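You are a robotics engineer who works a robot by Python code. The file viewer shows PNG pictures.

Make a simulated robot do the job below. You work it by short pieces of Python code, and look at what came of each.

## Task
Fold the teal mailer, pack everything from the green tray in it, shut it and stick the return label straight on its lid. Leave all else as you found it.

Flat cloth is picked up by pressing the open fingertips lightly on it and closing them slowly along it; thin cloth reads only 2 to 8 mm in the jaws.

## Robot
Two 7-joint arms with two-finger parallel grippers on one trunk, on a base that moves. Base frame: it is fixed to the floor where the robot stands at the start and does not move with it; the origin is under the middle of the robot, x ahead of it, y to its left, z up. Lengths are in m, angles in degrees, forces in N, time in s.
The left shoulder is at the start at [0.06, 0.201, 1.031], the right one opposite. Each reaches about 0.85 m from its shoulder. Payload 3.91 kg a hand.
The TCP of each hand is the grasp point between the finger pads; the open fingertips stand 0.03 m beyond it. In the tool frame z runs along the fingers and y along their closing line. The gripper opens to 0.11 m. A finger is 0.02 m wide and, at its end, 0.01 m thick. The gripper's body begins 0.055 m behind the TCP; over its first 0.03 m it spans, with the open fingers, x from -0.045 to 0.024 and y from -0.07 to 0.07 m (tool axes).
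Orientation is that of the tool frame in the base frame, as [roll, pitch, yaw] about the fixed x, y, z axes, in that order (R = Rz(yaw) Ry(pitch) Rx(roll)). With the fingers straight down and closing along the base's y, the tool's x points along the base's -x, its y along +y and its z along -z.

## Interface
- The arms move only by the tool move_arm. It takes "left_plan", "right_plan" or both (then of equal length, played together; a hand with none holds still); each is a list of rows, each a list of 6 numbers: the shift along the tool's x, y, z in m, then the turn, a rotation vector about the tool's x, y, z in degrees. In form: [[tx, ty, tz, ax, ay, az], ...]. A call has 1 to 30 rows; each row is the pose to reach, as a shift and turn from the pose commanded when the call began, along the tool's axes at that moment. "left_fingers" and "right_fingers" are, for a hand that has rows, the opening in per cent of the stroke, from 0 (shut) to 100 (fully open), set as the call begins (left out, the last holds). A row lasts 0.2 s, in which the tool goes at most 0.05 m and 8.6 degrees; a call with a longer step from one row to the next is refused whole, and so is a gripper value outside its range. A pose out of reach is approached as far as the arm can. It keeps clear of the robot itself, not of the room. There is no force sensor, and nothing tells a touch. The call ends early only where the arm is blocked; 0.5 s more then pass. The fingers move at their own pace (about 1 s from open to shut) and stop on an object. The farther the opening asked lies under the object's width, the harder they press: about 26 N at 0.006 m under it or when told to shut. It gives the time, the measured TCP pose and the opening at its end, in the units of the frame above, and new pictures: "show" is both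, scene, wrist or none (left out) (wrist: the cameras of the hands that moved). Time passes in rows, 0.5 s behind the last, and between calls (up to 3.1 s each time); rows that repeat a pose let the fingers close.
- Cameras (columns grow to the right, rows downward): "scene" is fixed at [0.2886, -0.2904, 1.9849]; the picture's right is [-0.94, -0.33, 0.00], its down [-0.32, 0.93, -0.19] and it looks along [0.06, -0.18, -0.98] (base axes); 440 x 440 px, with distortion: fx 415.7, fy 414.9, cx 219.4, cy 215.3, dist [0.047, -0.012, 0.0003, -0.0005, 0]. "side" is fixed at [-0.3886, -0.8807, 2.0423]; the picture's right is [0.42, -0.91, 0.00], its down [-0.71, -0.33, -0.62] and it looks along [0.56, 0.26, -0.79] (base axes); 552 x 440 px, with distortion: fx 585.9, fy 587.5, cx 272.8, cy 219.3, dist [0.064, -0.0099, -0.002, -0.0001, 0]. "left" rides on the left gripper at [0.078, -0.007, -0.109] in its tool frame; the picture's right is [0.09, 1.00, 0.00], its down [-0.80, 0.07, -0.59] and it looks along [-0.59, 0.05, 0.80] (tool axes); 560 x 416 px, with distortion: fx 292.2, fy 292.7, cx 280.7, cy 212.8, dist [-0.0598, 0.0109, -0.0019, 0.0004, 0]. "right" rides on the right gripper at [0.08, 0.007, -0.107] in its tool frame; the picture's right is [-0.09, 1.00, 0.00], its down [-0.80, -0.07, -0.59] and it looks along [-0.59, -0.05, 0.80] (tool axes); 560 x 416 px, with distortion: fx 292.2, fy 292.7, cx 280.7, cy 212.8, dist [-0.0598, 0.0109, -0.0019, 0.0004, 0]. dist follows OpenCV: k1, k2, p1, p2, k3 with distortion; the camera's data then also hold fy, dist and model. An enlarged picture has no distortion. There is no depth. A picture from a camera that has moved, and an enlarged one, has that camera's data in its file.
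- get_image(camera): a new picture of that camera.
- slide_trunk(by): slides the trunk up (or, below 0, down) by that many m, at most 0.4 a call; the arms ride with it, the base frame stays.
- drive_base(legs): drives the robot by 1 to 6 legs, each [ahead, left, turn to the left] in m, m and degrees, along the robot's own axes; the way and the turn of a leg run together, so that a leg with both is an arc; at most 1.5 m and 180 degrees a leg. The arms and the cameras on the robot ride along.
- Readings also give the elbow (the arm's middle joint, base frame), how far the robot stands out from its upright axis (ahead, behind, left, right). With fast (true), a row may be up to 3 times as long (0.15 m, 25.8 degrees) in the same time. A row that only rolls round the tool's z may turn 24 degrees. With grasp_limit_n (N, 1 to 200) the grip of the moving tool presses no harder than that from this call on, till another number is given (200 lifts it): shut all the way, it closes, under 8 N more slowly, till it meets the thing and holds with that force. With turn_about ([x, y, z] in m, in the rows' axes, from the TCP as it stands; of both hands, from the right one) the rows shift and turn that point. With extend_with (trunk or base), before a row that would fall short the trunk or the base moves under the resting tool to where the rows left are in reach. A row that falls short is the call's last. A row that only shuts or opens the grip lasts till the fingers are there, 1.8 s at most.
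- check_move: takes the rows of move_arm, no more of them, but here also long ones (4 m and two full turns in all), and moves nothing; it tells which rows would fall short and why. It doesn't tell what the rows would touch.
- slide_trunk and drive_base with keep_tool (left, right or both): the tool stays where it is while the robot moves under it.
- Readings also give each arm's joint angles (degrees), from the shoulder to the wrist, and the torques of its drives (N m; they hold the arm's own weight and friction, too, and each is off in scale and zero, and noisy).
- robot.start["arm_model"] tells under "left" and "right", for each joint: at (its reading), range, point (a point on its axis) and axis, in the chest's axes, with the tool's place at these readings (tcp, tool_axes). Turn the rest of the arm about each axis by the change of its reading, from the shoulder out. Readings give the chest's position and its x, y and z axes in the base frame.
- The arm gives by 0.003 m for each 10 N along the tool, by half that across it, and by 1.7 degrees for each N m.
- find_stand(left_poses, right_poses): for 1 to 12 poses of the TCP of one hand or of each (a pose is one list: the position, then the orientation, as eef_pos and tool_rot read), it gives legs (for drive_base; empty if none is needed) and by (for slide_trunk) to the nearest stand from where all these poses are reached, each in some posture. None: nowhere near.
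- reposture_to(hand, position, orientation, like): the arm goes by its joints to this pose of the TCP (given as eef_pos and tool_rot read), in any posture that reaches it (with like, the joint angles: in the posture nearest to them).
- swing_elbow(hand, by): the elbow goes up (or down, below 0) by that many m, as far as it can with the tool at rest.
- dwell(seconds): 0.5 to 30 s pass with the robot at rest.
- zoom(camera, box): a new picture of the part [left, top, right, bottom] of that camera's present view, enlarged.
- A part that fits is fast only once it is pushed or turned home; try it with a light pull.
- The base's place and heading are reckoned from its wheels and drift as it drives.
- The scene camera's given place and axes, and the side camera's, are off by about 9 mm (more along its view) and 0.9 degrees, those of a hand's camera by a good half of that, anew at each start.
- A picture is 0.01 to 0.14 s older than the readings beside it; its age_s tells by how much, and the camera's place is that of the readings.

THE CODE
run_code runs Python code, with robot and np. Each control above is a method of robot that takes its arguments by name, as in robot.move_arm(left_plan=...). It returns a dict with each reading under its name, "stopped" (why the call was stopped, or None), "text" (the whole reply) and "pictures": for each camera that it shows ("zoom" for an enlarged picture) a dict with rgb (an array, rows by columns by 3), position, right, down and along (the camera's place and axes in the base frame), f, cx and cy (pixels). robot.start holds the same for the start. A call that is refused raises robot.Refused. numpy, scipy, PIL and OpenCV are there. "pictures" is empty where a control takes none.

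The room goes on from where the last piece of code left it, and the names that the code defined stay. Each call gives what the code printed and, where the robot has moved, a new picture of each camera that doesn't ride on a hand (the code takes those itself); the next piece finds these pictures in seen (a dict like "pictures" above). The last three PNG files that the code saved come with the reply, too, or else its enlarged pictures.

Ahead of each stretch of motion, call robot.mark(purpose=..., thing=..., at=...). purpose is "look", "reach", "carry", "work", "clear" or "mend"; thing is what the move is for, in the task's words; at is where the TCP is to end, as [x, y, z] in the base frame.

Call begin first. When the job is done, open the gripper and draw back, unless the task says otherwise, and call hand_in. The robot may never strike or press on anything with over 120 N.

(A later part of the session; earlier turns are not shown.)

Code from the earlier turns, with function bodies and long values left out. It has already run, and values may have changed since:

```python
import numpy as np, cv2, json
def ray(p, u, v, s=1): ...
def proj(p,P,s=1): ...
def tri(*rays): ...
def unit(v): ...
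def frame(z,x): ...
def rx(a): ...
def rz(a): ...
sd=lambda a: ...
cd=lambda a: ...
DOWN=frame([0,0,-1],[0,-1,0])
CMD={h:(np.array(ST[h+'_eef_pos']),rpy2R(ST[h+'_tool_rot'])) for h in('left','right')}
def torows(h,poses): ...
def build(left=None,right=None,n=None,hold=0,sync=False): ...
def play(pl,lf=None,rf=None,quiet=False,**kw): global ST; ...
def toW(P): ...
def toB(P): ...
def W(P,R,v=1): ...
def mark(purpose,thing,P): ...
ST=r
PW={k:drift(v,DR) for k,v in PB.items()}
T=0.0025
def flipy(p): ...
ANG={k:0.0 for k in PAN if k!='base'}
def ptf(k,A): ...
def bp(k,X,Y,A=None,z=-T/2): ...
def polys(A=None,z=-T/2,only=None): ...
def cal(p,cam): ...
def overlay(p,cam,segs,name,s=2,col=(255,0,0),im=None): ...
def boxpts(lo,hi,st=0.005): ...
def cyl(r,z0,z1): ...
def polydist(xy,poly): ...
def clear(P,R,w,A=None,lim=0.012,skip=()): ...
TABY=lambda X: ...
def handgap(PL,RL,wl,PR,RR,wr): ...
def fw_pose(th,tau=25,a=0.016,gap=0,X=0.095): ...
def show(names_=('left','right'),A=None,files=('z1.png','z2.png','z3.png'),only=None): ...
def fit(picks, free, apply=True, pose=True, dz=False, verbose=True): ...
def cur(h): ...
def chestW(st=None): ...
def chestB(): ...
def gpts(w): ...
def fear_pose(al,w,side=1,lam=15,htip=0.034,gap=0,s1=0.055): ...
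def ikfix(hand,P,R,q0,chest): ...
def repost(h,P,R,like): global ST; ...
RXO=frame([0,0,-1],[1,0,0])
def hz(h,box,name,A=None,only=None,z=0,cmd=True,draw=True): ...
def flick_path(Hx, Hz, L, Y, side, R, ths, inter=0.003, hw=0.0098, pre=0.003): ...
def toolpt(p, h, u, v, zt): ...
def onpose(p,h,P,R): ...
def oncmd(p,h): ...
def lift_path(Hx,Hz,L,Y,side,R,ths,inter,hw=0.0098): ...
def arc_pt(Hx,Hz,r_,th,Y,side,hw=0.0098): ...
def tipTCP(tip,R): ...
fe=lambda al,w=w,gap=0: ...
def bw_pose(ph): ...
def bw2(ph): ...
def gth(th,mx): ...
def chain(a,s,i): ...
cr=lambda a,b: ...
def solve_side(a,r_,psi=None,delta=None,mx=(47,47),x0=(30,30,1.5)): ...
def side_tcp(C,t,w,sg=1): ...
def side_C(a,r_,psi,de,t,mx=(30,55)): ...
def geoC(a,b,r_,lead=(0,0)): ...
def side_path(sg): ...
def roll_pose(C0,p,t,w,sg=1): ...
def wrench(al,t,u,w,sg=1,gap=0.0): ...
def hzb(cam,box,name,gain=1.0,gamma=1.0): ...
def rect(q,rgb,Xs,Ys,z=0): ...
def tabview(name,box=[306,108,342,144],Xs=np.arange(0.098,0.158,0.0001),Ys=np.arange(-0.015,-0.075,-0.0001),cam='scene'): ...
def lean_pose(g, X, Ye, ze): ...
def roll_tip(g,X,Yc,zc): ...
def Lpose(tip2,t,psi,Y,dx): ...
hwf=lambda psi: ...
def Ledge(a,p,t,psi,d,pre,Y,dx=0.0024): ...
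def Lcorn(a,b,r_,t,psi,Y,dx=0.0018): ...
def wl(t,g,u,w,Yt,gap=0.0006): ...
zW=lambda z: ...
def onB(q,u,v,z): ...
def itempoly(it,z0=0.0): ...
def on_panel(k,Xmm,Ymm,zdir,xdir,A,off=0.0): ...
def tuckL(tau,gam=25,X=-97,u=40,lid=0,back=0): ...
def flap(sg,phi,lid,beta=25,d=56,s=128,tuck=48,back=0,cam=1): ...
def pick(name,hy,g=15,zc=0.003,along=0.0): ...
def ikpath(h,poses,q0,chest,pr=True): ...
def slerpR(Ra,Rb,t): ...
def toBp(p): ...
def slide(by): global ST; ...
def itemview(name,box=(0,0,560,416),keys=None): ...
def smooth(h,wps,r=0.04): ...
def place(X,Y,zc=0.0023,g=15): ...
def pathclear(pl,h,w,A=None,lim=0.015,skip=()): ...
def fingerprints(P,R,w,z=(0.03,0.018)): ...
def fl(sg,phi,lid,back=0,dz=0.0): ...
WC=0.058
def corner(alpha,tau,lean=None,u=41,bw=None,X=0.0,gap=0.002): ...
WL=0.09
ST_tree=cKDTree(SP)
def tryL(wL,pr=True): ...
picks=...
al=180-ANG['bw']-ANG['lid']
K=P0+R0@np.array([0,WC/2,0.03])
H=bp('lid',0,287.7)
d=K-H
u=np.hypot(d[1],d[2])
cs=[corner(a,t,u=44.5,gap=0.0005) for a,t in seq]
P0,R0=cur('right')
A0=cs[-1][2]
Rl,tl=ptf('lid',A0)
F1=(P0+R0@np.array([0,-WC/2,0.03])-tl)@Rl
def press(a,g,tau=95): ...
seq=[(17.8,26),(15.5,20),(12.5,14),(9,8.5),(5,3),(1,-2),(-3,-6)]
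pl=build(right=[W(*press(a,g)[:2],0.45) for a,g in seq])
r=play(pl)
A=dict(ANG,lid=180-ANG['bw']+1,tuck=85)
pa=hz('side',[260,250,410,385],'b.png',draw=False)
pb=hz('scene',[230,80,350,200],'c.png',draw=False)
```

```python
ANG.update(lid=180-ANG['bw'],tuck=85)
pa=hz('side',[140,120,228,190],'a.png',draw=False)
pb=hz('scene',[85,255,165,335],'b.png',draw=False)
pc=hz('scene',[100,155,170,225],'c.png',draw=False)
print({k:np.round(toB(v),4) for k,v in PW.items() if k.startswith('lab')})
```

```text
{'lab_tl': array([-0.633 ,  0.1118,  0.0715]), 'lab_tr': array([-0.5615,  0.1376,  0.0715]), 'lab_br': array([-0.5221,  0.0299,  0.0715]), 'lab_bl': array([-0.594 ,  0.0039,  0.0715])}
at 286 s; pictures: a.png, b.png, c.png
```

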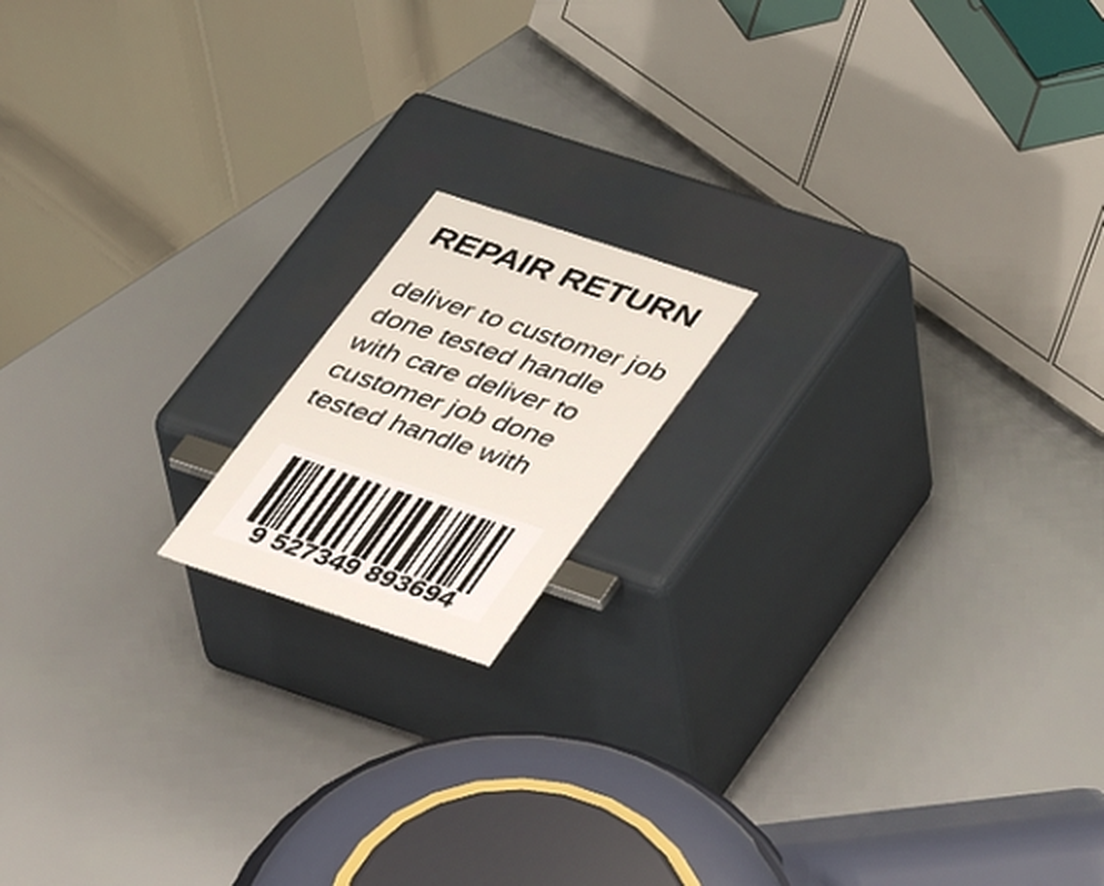

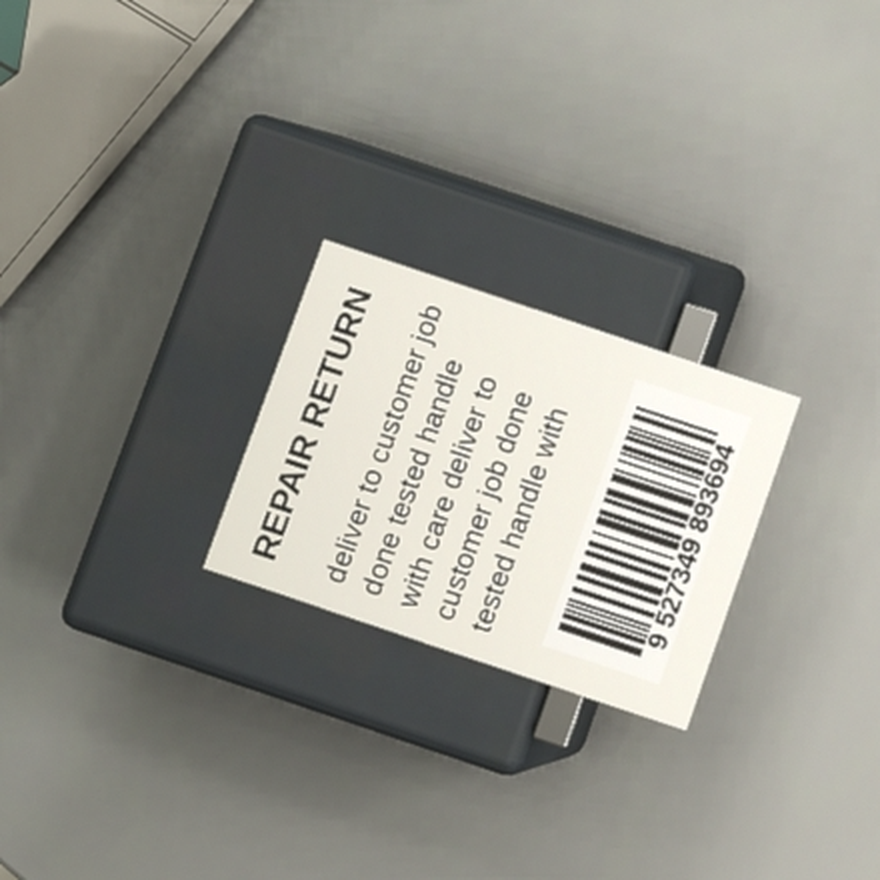

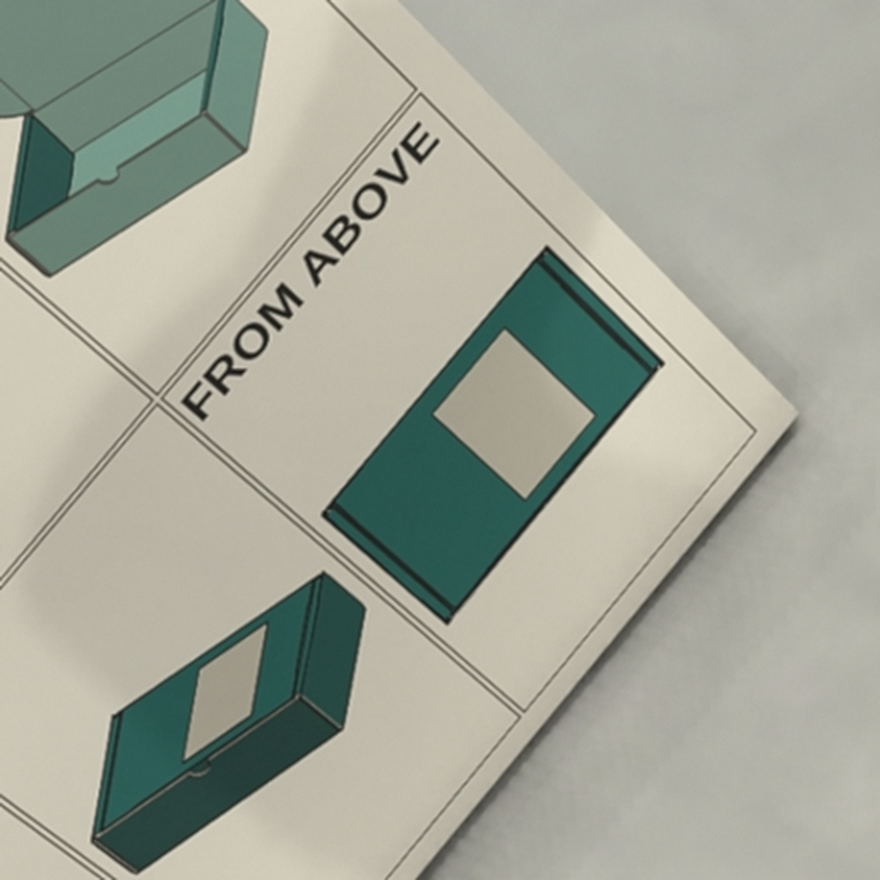

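```python
qa,qb=cal(pa,'side'),cal(pb,'scene'); LB={}
for k,a,b in[('tl',(437,191),(203,568)),('tr',(758,293),(324,239)),('br',(490,667),(801,398)),('bl',(157,555),(686,731)),('barR',(602,603),(717,311)),('barL',(170,460),(566,746)),('footR',(931,490),(None))][:6]:
    t=tri(ray(qa,*a,2),ray(qb,*b,2)); LB[k]=t[0]; print(k,np.round(1000*toB(t[0]),1),np.round(t[1],4))
def labframe(LB):
    c={k:toB(v) for k,v in LB.items()}
    e=(c['br']+c['bl'])/2; d=unit((c['tl']+c['tr'])/2-e); yaw=np.degrees(np.arctan2(-d[0],d[1]))
    y2=np.degrees(np.arctan2(*((c['br']+c['tr']-c['bl']-c['tl'])[[1,0]])))
    return e,yaw,y2,np.linalg.norm((c['tl']+c['tr'])/2-e),np.linalg.norm(c['br']-c['bl']),((c['barR']+c['barL'])/2-e)@d
E,lyaw,y2,LL,LW,ov=labframe(LB); print(E,lyaw,y2,LL,LW,'overhang',ov)
print('table edge',TABY(np.array([-0.55,0,0.4])))
def labpose(e,yaw,tilt,depth=0.014,back=0.0):
    # pinch of the label's end e; finger tips 'depth' past the edge
    z=rz(yaw)@np.array([0,cd(tilt),-sd(tilt)]); R=frame(z,rz(yaw)@np.array([-1,0,0]))
    return np.array(e)+(depth-0.03-back)*z,R
qL=ST['left_joint angles']
for dz in(0,-0.15):
    c=chestB(); c=(c[0]+[0,0,dz],c[1]); print(dz)
    P0,R0=cur('left'); Pg,Rg=labpose(E,lyaw,13); Pp,Rp=labpose([0.02,-0.052,0.085],0,13)
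    ikpath('left',[(P0+(Pg-P0)*t+[0,0,0.3*t*(1-t)],slerpR(R0,Rg,t)) for t in(0.25,0.5,0.75,1)]+[(Pg+(Pp-Pg)*t+[0,0,0.1*t*(1-t)],slerpR(Rg,Rp,t)) for t in(0.25,0.5,0.75,1)],qL,c)
```

```text
tl [-633.1  111.7   71.4] [0.0001 0.0001]
tr [-561.3  137.5   71.7] [0. 0.]
br [-522.6   30.2   70.3] [0.0001 0.0001]
bl [-594.3    4.1   70.5] [0. 0.]
barR [-519.4   57.2   70.4] [0.0001 0.0001]
barL [-613.1   23.    70.6] [0. 0.]
[-0.5585  0.0172  0.0704] 19.82530598870315 19.879027684310405 0.11422577879706672 0.07627799167947288 overhang 0.02425007820642121
table edge [-0.1619 -0.1185 -0.0869]
0
left [-141.  104.  126.] [  9.  44.  11.  82.  -2.  33. -86.] e 0.0 0.0 elbow [-0.33 -0.21  0.46] wr [-0.23  0.03  0.3 ]
left [-279.   70.  146.] [ 16.  28.   4. 103.  -3.   8. -94.] e 0.0 0.0 elbow [-0.36 -0.29  0.51] wr [-0.32 -0.06  0.3 ]
left [-416.   36.  129.] [ 25.  27.  -8. 113. -24. -25. -83.] e 0.0 0.0 elbow [-0.38 -0.3   0.5 ] wr [-0.4  -0.14  0.24]
left [-553.    2.   74.] [ 39.  43. -15. 107. -26. -62. -86.] e 0.0 0.0 elbow [-0.44 -0.26  0.42] wr [-0.49 -0.19  0.12]
left [-410.  -15.   96.] [ 25.  40. -12. 126. -13. -72. -98.] e 0.0 0.0 elbow [-0.39 -0.24  0.45] wr [-0.36 -0.21  0.14]
left [-267.  -33.  106.] [   4.   46.   -8.  136.    8.  -84. -104.] e 0.0 0.0 elbow [-0.31 -0.2   0.45] wr [-0.23 -0.23  0.15]
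left [-123.  -50.  104.] [ -23.   57.   -5.  133.   33.  -88. -101.] e 0.0 0.0 elbow [-0.17 -0.2   0.45] wr [-0.11 -0.25  0.15]
left [ 20. -68.  89.] [ -40.   67.    1.  119.   49.  -84. -107.] e 0.0 0.0 elbow [-0.07 -0.23  0.43] wr [ 0.02 -0.27  0.13]
-0.15
left [-141.  104.  126.] [ -0.  33.   6.  71.   1.  53. -81.] e 0.0 0.0 elbow [-0.31 -0.26  0.36] wr [-0.23  0.03  0.3 ]
left [-279.   70.  146.] [  4.  15.  -1.  92.  -6.  32. -85.] e 0.0 0.0 elbow [-0.34 -0.36  0.39] wr [-0.32 -0.06  0.3 ]
left [-416.   36.  129.] [  31.    8.    9.  107.   -2.    2. -103.] e 0.0 0.0 elbow [-0.37 -0.4   0.4 ] wr [-0.4  -0.14  0.24]
left [-553.    2.   74.] [ 35.  19. -12. 111. -30. -40. -82.] e 0.0 0.0 elbow [-0.39 -0.35  0.37] wr [-0.49 -0.19  0.12]
left [-410.  -15.   96.] [  18.   10.   -9.  129.   -7.  -43. -103.] e 0.0 0.0 elbow [-0.36 -0.39  0.4 ] wr [-0.36 -0.21  0.14]
left [-267.  -33.  106.] [  -3.   11.   -2.  138.   24.  -54. -121.] e 0.0 0.0 elbow [-0.34 -0.38  0.4 ] wr [-0.23 -0.23  0.15]
left [-123.  -50.  104.] [ -26.   24.    4.  135.   48.  -67. -127.] e 0.0 0.0 elbow [-0.27 -0.33  0.4 ] wr [-0.11 -0.25  0.15]
left [ 20. -68.  89.] [ -43.   41.    7.  121.   61.  -74. -129.] e 0.0 0.0 elbow [-0.17 -0.3   0.38] wr [ 0.02 -0.27  0.13]
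at 286 s; pictures: none, as the robot has not moved
```

```python
P0,R0=cur('left'); Pg,Rg=labpose(E,lyaw,13); Pa,Ra=labpose(E,lyaw,13,back=0.04); Pp,Rp=labpose([0.02,-0.052,0.085],0,13)
wL=smooth('left',[W(P0-0.07*R0[:,2]+[0,0.006,0],R0,0.9),W([-0.17,0.09,0.165],slerpR(R0,Rg,0.2)),W([-0.40,-0.02,0.135],slerpR(R0,Rg,0.75)),W(Pa,Ra)],0.035)
plL=build(left=wL); n=len(plL['left']); print(n)
for p in plL['left']:
    P,R=toBp(p); G=np.vstack(list(gpts(0.09).values()))@R.T+P
    print(np.round(P*1000),{k:float(v) for k,v in clear(P,R,0.09,lim=0.02).items()},'stand',round(ST_tree.query(G)[0].min(),3))
Pr0,Rr0=cur('right'); Pw=np.array([0.11,0.0,0.17])
plR=build(right=smooth('right',[W(Pr0+[0,0,0.04],Rr0),W(Pw,RXO)],0.02),n=8)['right']; plR=plR+[plR[-1]]*(n-8)
def chk(L,R_):
    r=robot.check_move(left_plan=torows('left',L),right_plan=torows('right',R_)); print(r['text']); return r
chk(plL['left'],plR)
carry=[W(Pg,Rg)[:2]]+[W(Pg+(Pp-Pg)*t+[0,0,0.15*t*(1-t)],slerpR(Rg,Rp,t))[:2] for t in(0.15,0.3,0.45,0.6,0.75,0.9,1)]
L=plL['left'][1::2]+[plL['left'][-1]]+carry; Rr=plR[1::2]+[plR[-1]]*(1+len(carry))
for Rpress in(RXO,DOWN):
    chk(L+[L[-1]]*2,Rr+[W([0.04,0.04,0.14],Rpress)[:2],W([0.02,0.045,0.095],Rpress)[:2]])
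```

```text
17
[-12. 139.  77.] {('fm', 'bw'): 1.9, ('fm', 'lid'): 3.1} stand 0.147
[-35. 141. 103.] {('fm', 'bw'): 10.0, ('fm', 'lid'): 10.2} stand 0.138
[-66. 136. 126.] {} stand 0.138
[-101.  121.  140.] {} stand 0.147
[-137.  105.  153.] {} stand 0.169
[-174.   88.  161.] {} stand 0.172
[-210.   71.  160.] {} stand 0.159
[-243.   55.  155.] {} stand 0.156
[-276.   39.  151.] {} stand 0.164
[-310.   23.  147.] {} stand 0.181
[-343.    7.  142.] {} stand 0.199
[-377.   -8.  138.] {} stand 0.217
[-414.  -20.  129.] {} stand 0.229
[-453.  -25.  115.] {} stand 0.229
[-491.  -29.  101.] {} stand 0.227
[-527.  -33.   88.] {} stand 0.226
[-540.  -34.   83.] {} stand 0.225
every row is in reach
every row is in reach
right hand would fall short: row 19 (row 19: the arm would meet the other arm; short by 0.023 m and 0.0 degrees; another posture of the arm reaches the last pose; with extend_with the robot looks for a place from which the rows are in reach)
at 286 s; pictures: scene, side
```

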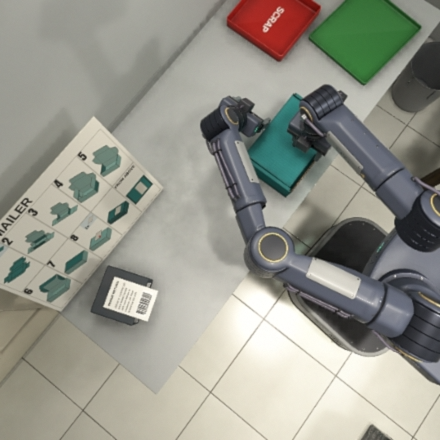

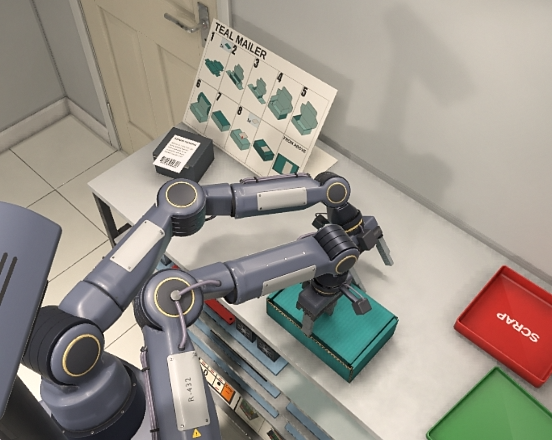

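```python
mark('reach','return label',toW(Pg))
r=play({'left':plL['left'],'right':plR},lf=100*0.03/0.11)
print(np.round(toB(ST['left_elbow']),3),np.round(toB(ST['right_elbow']),3))
def labpoly(): return [[LB[k] for k in('tl','tr','br','bl','tl')],[LB['barL'],LB['barR']]]
p=oncmd(robot.zoom(camera='left',box=[120,0,440,240])['pictures']['zoom'],'left'); overlay(p,'left',labpoly(),'a.png'); pL=p
pa=hz('side',[260,250,410,385],'b.png',only=['lid','oR','fw','oL'],z=-T)
pb=hz('scene',[230,80,350,200],'c.png',only=['oL','lid','fw','oR'],z=-T)
```

```text
t 290.0 stopped None
left B [-541.7  -36.    83.3] meas-cmd mm [-1.7 -1.8  0.3] deg [-0.26  0.12  0.11] w 0.0296 q [105.9, 106.6, 99.3, 114.7, -164.3, 38.2, -49.1] tau [-0.73, -12.22, 5.42, 3.41, -0.55, -0.93, -0.2]
right B [108.1  -0.2 170.1] meas-cmd mm [-1.9 -0.2  0.1] deg [-0.5  -0.    0.13] w 0.0587 q [-53.1, 77.8, -91.1, 76.2, -120.0, -86.2, 61.5] tau [-5.0, -15.24, -4.87, -3.09, -0.03, -0.03, 0.02]
chest [-0.2538, -0.5277, 1.1219]
[-0.498 -0.521  0.044] [-0.037 -0.274  0.399]
at 290 s; pictures: scene, side, a.png, b.png, c.png
```

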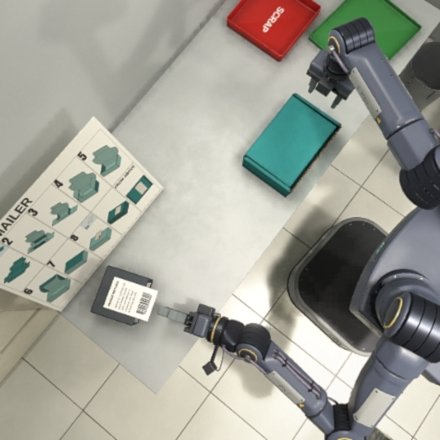

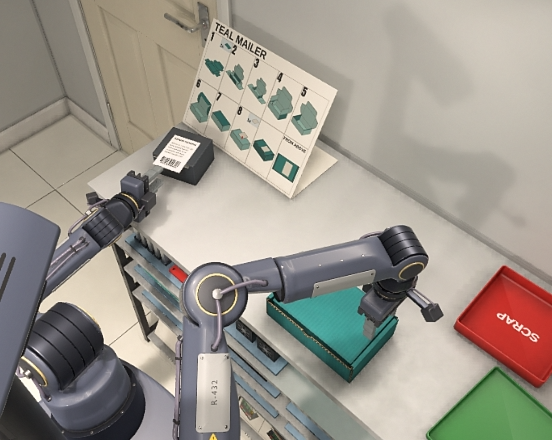

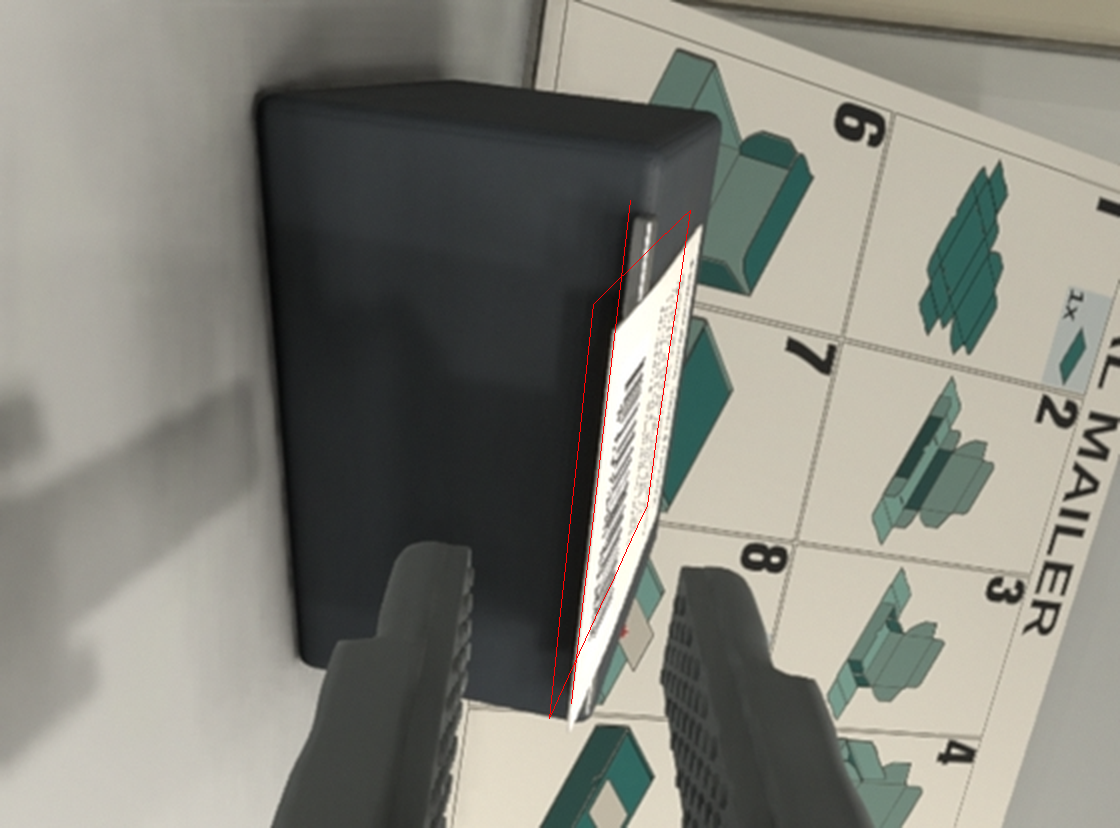

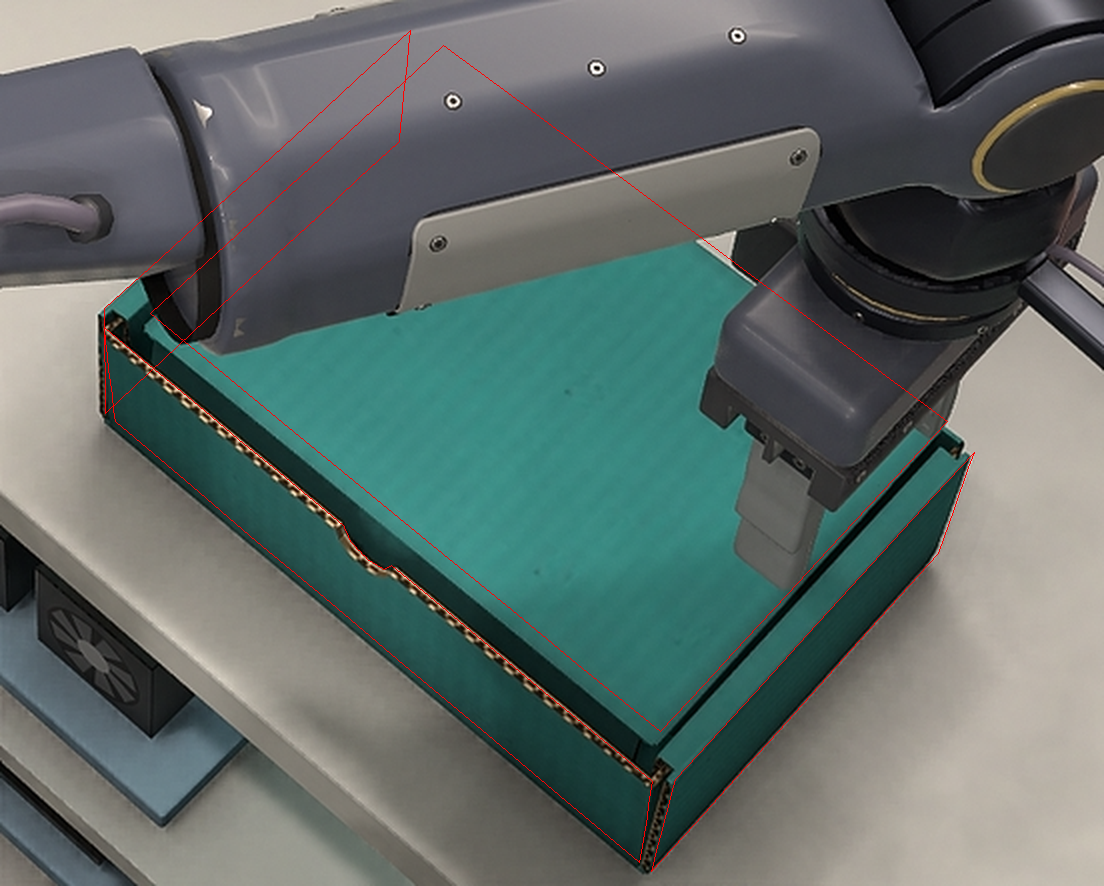

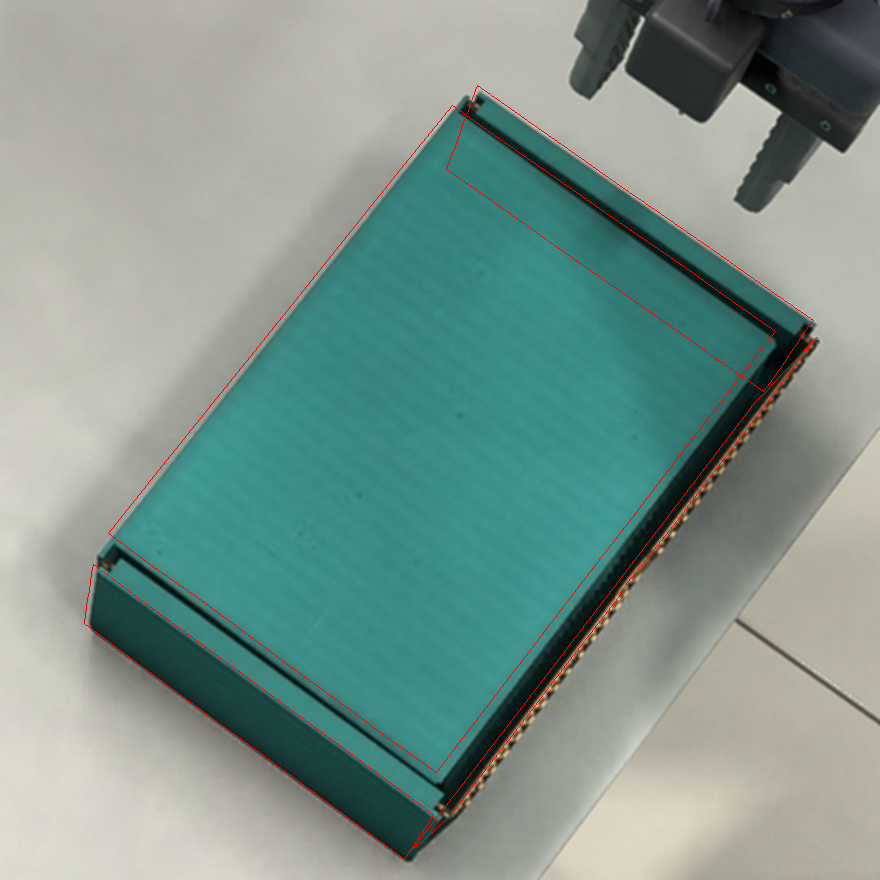

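```python
q=cal(pL,'left'); Pc,Rc=CMD['left']; w=ST['left_grip_width']
for s in(1,-1): print('tip',s,np.round(proj(q,Pc+Rc@np.array([0.01,s*w/2,0.03]),2)[0]))
for k,uv in(('bl',(616,329)),('br',(571,730)),('tl',(701,225))):
    Lt=Rc.T@(LB[k]-Pc); m=toolpt(pL,'left',*uv,Lt[2]); print(k,np.round(Lt*1000,1),np.round(m*1000,1))
pb=hz('scene',[110,270,230,380],'a.png',draw=False)
im=overlay(pb,'scene',labpoly()+[[Pc+Rc@np.array([x,w/2+0.01,z]) for x,z in[(-.01,0.012),(-.01,0.03),(.01,0.03),(.01,0.012)]]],'a.png')
pa=robot.zoom(camera='side',box=[110,130,220,220])['pictures']['zoom']
im=overlay(pa,'side',labpoly()+[[Pc+Rc@np.array([x,s*w/2,z]) for x,z in[(-.01,0.0),(-.01,0.03),(.01,0.03),(.01,0.0)]] for s in(1,-1)],'b.png')
```

```text
tip 1 [676. 561.]
tip -1 [473. 543.]
bl [38.1  0.1 55.9] [35.   3.9 55.9]
br [-38.1  -0.1  56.1] [-40.5   4.4  56.1]
tl [ 38.1  26.6 167.1] [ 35.1  29.8 167.1]
at 290 s; pictures: a.png, b.png
```

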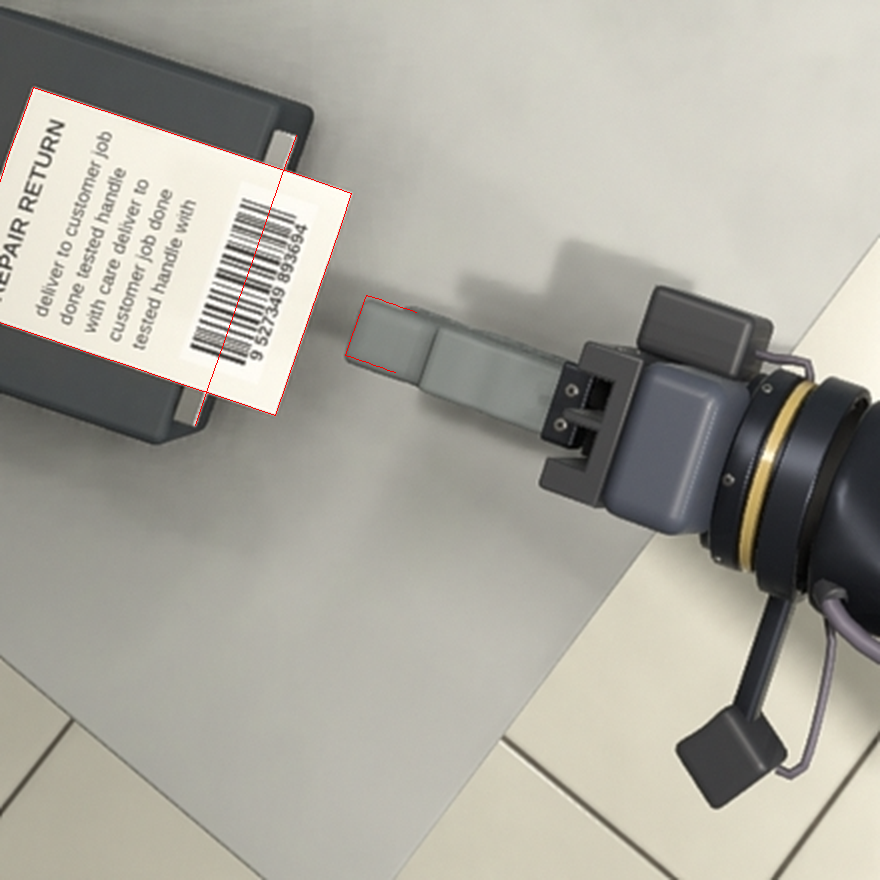

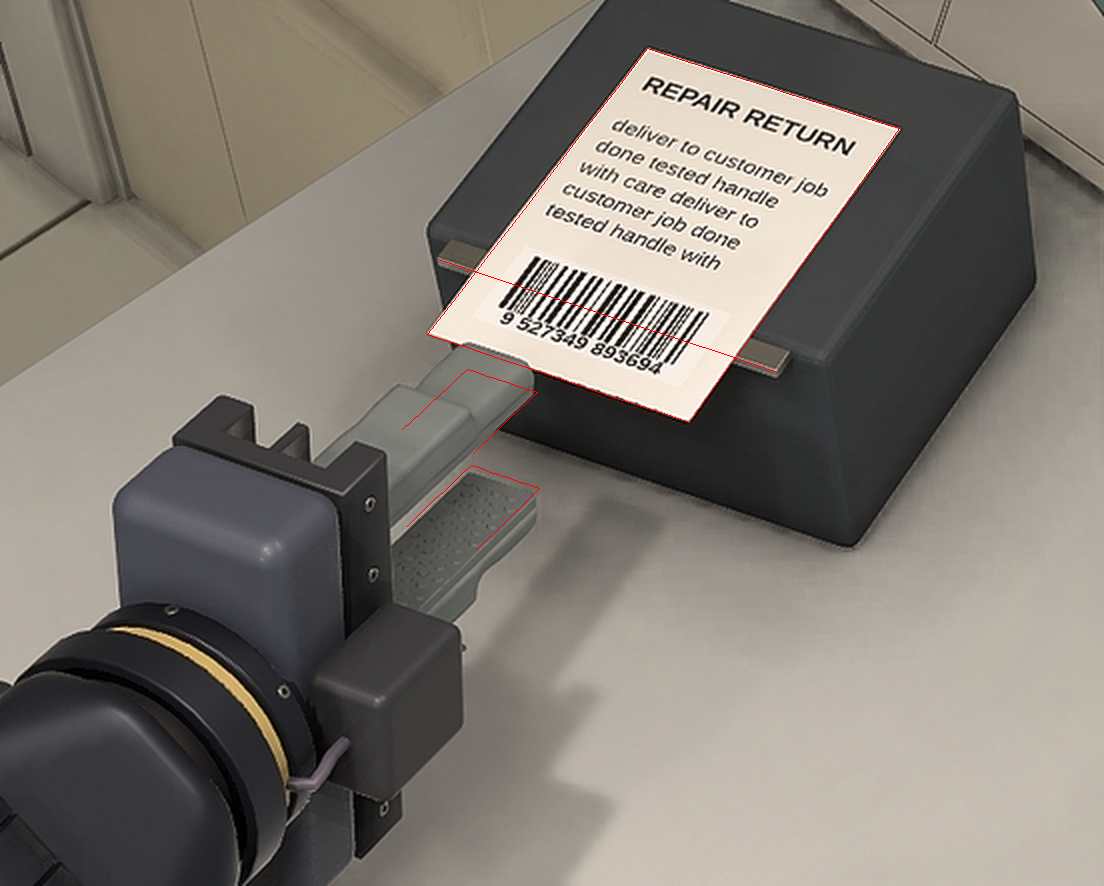

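```python
E2=E+np.array([0,0,0.0062])+rz(lyaw)@np.array([0.0025,0.002,0])
Pg,Rg=labpose(E2,lyaw,12,depth=0.014)
pl=build(left=[W(Pg,Rg,0.45)]); r=robot.check_move(left_plan=torows('left',pl['left'])); print(r['text'])
assert 'every row' in r['text']
r=play(pl)
p=oncmd(robot.zoom(camera='left',box=[190,60,380,260])['pictures']['zoom'],'left'); overlay(p,'left',[],'a.png')
pa=hz('side',[130,130,220,200],'b.png',draw=False)
pb=hz('scene',[110,270,190,350],'c.png',draw=False)
```

```text
every row is in reach
t 291.2 stopped None
left B [-552.5    3.5   79.3] meas-cmd mm [-1.  -1.6 -0.6] deg [-0.09 -0.03  0.11] w 0.0296 q [98.8, 108.6, 102.9, 107.1, -164.1, 36.8, -52.9] tau [-1.78, -12.65, 5.38, 3.46, -0.55, -1.04, -0.21]
right B [108.3  -0.6 170.3] meas-cmd mm [-1.7 -0.6  0.3] deg [-0.5  -0.    0.13] w 0.0587 q [-53.2, 77.7, -91.2, 76.2, -120.1, -86.3, 61.5] tau [-4.91, -15.61, -5.0, -2.94, 0.0, -0.06, 0.02]
chest [-0.2536, -0.5277, 1.1205]
at 291 s; pictures: scene, side, a.png, b.png, c.png
```

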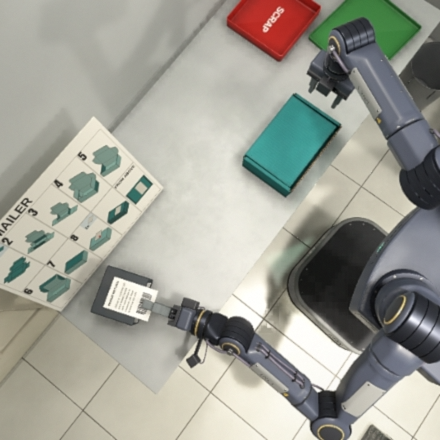

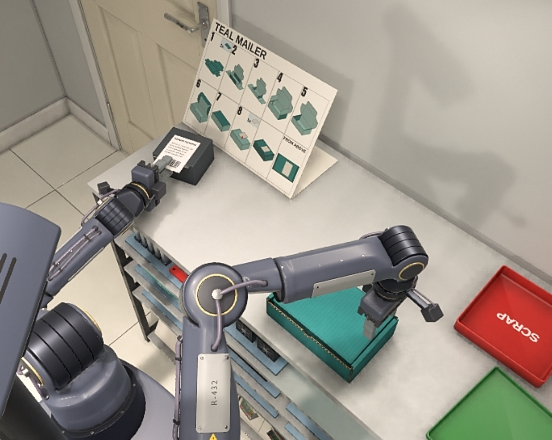

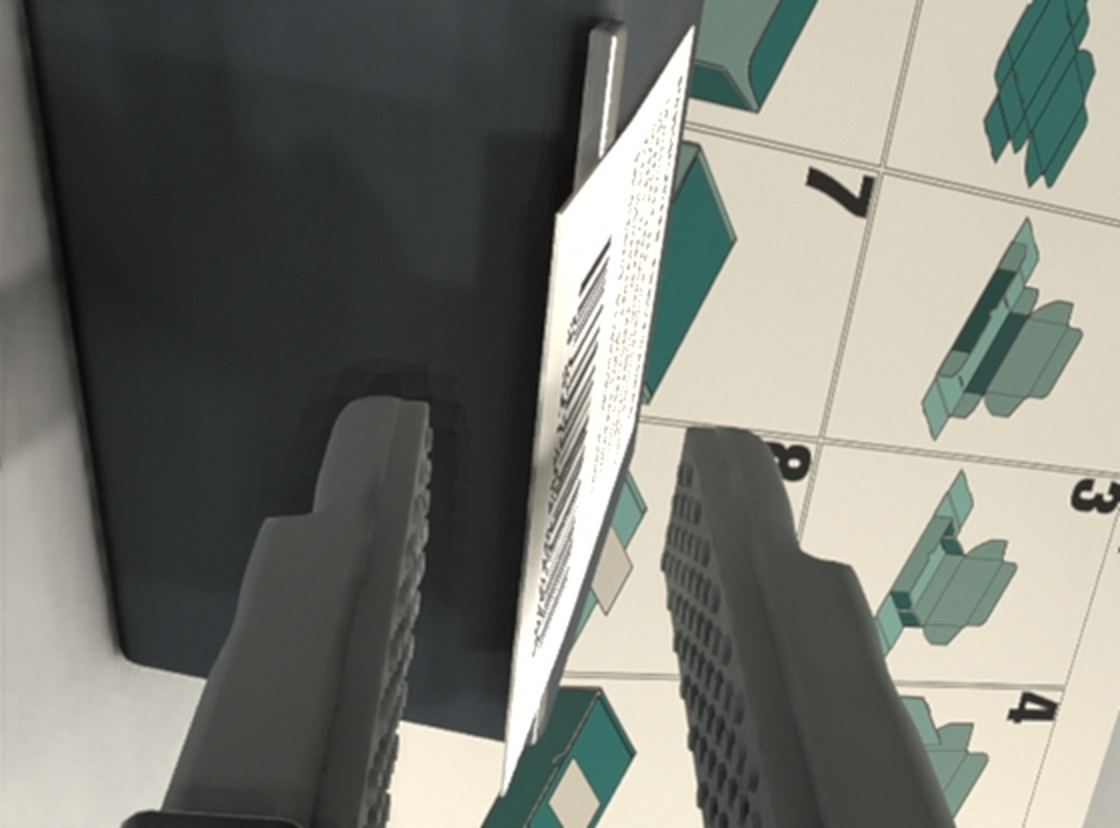

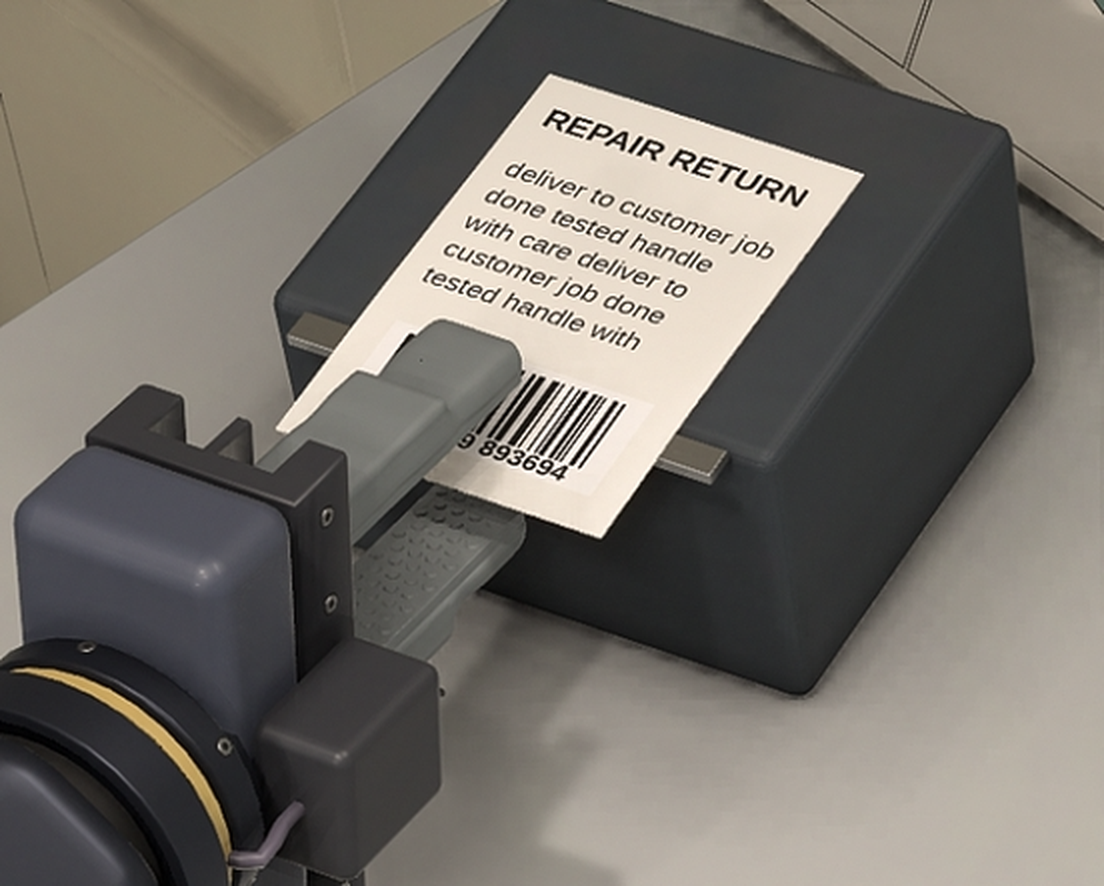

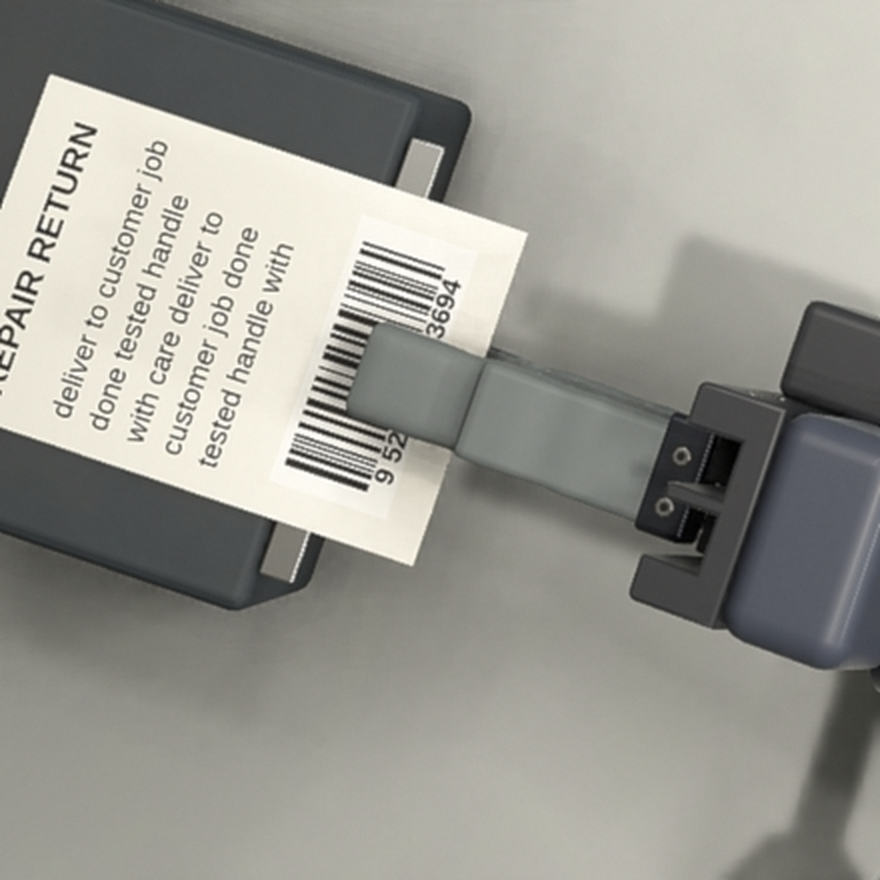

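```python
mark('work','return label',toW(Pg+[0,0,0.045]))
r=play({'left':[CMD['left']]},lf=0,quiet=True); print('w',r['left_grip_width'])
pa=hz('side',[130,130,220,200],'b.png',draw=False)
Pu=Pg+[0,0,0.045]
pl=build(left=[W(Pu,Rg,0.25)]); print(len(pl['left'])); r=robot.check_move(left_plan=torows('left',pl['left'])); print(r['text'])
assert 'every row' in r['text']
r=play(pl)
p=oncmd(robot.zoom(camera='left',box=[130,0,430,260])['pictures']['zoom'],'left'); overlay(p,'left',[],'a.png')
pa=hz('side',[120,115,230,200],'c.png',draw=False)
```

```text
w 0.0002
6
every row is in reach
t 293.9 stopped None
left B [-553.5    6.   123.7] meas-cmd mm [-2.   0.9 -1.2] deg [-0.09 -0.03  0.01] w 0.0001 q [97.2, 103.4, 106.2, 109.4, -159.2, 42.0, -52.4] tau [-1.1, -14.37, 5.93, 2.89, -0.44, -0.86, -0.21]
right B [109.5  -0.6 168.8] meas-cmd mm [-0.5 -0.6 -1.2] deg [-0.5  -0.    0.13] w 0.0587 q [-53.1, 77.8, -91.1, 76.4, -120.0, -86.0, 61.4] tau [-5.03, -15.52, -4.91, -3.11, -0.01, -0.04, -0.01]
chest [-0.2547, -0.5277, 1.123]
at 294 s; pictures: scene, side, b.png, a.png, c.png
```

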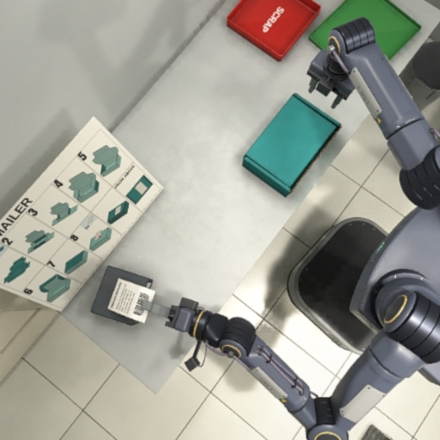

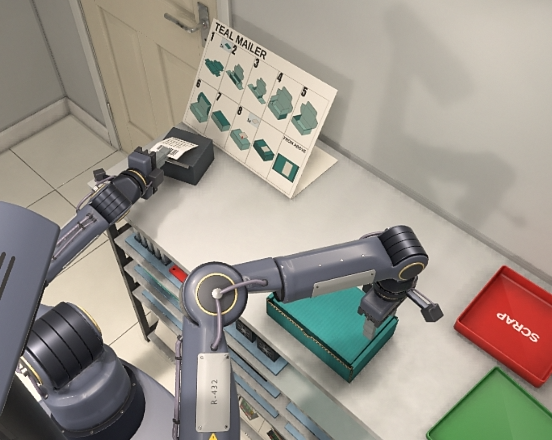

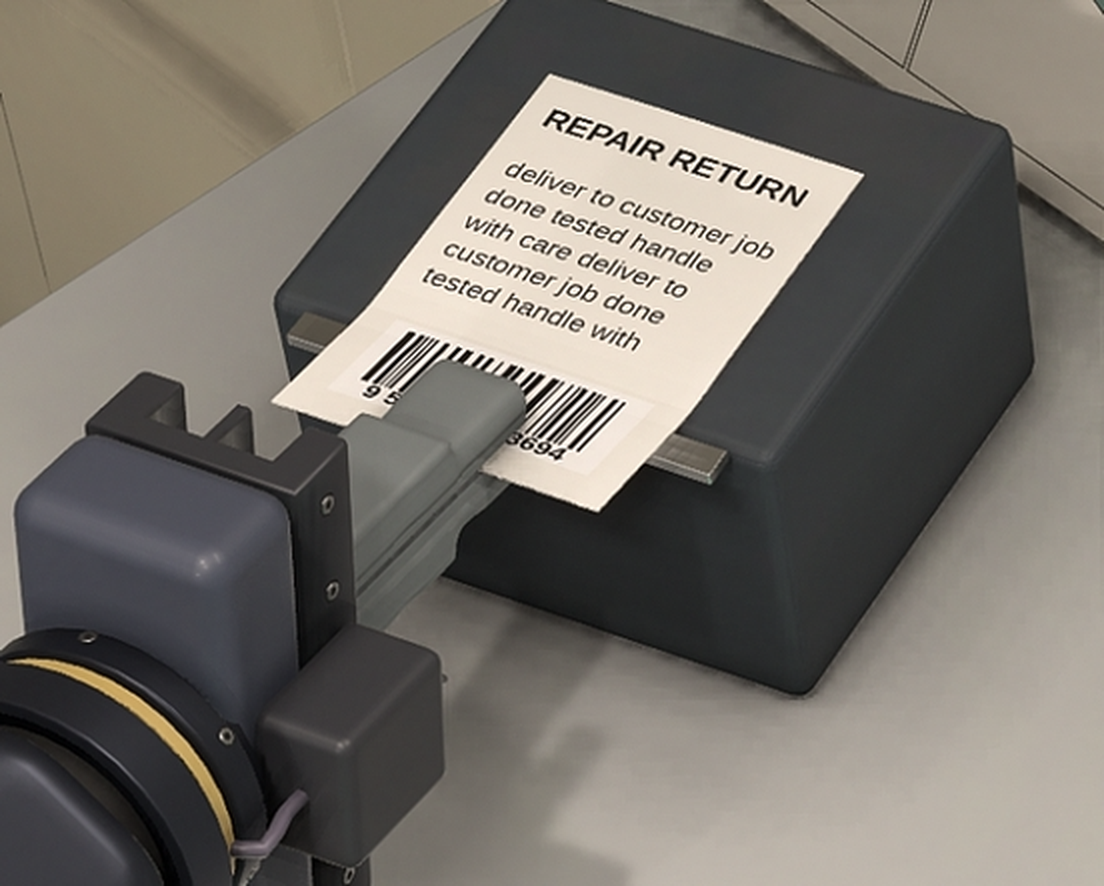

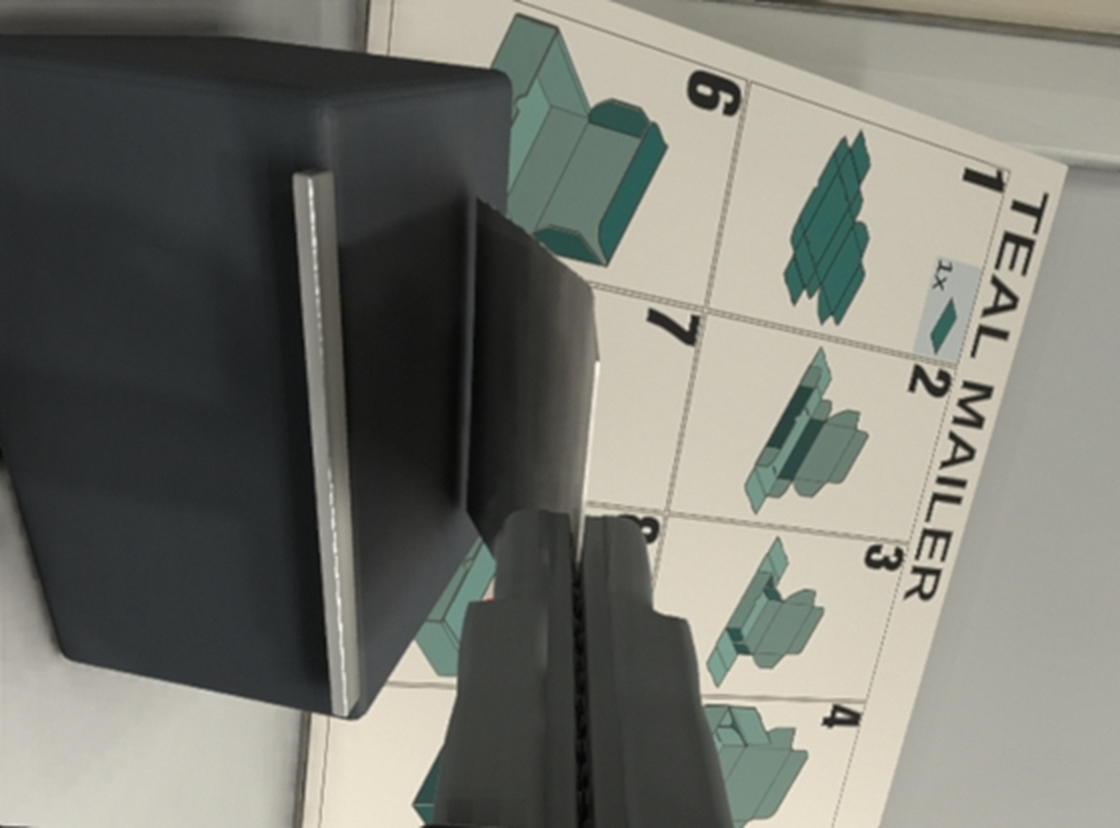

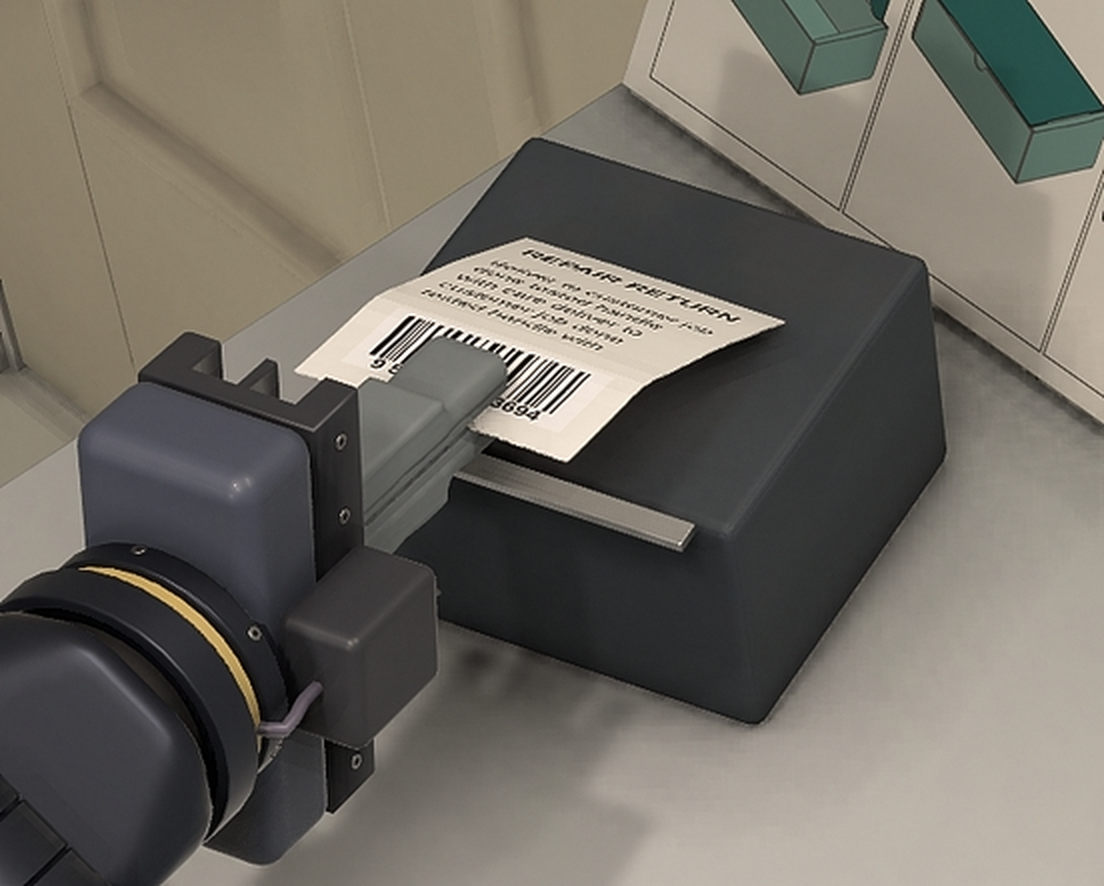

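```python
pb=hz('scene',[95,265,175,345],'a.png',draw=False)
pa=hz('side',[140,130,210,180],'b.png',draw=False)
pL=oncmd(robot.zoom(camera='left',box=[220,40,340,190])['pictures']['zoom'],'left'); overlay(pL,'left',[],'c.png');
```

```text
at 294 s; pictures: a.png, b.png, c.png
```

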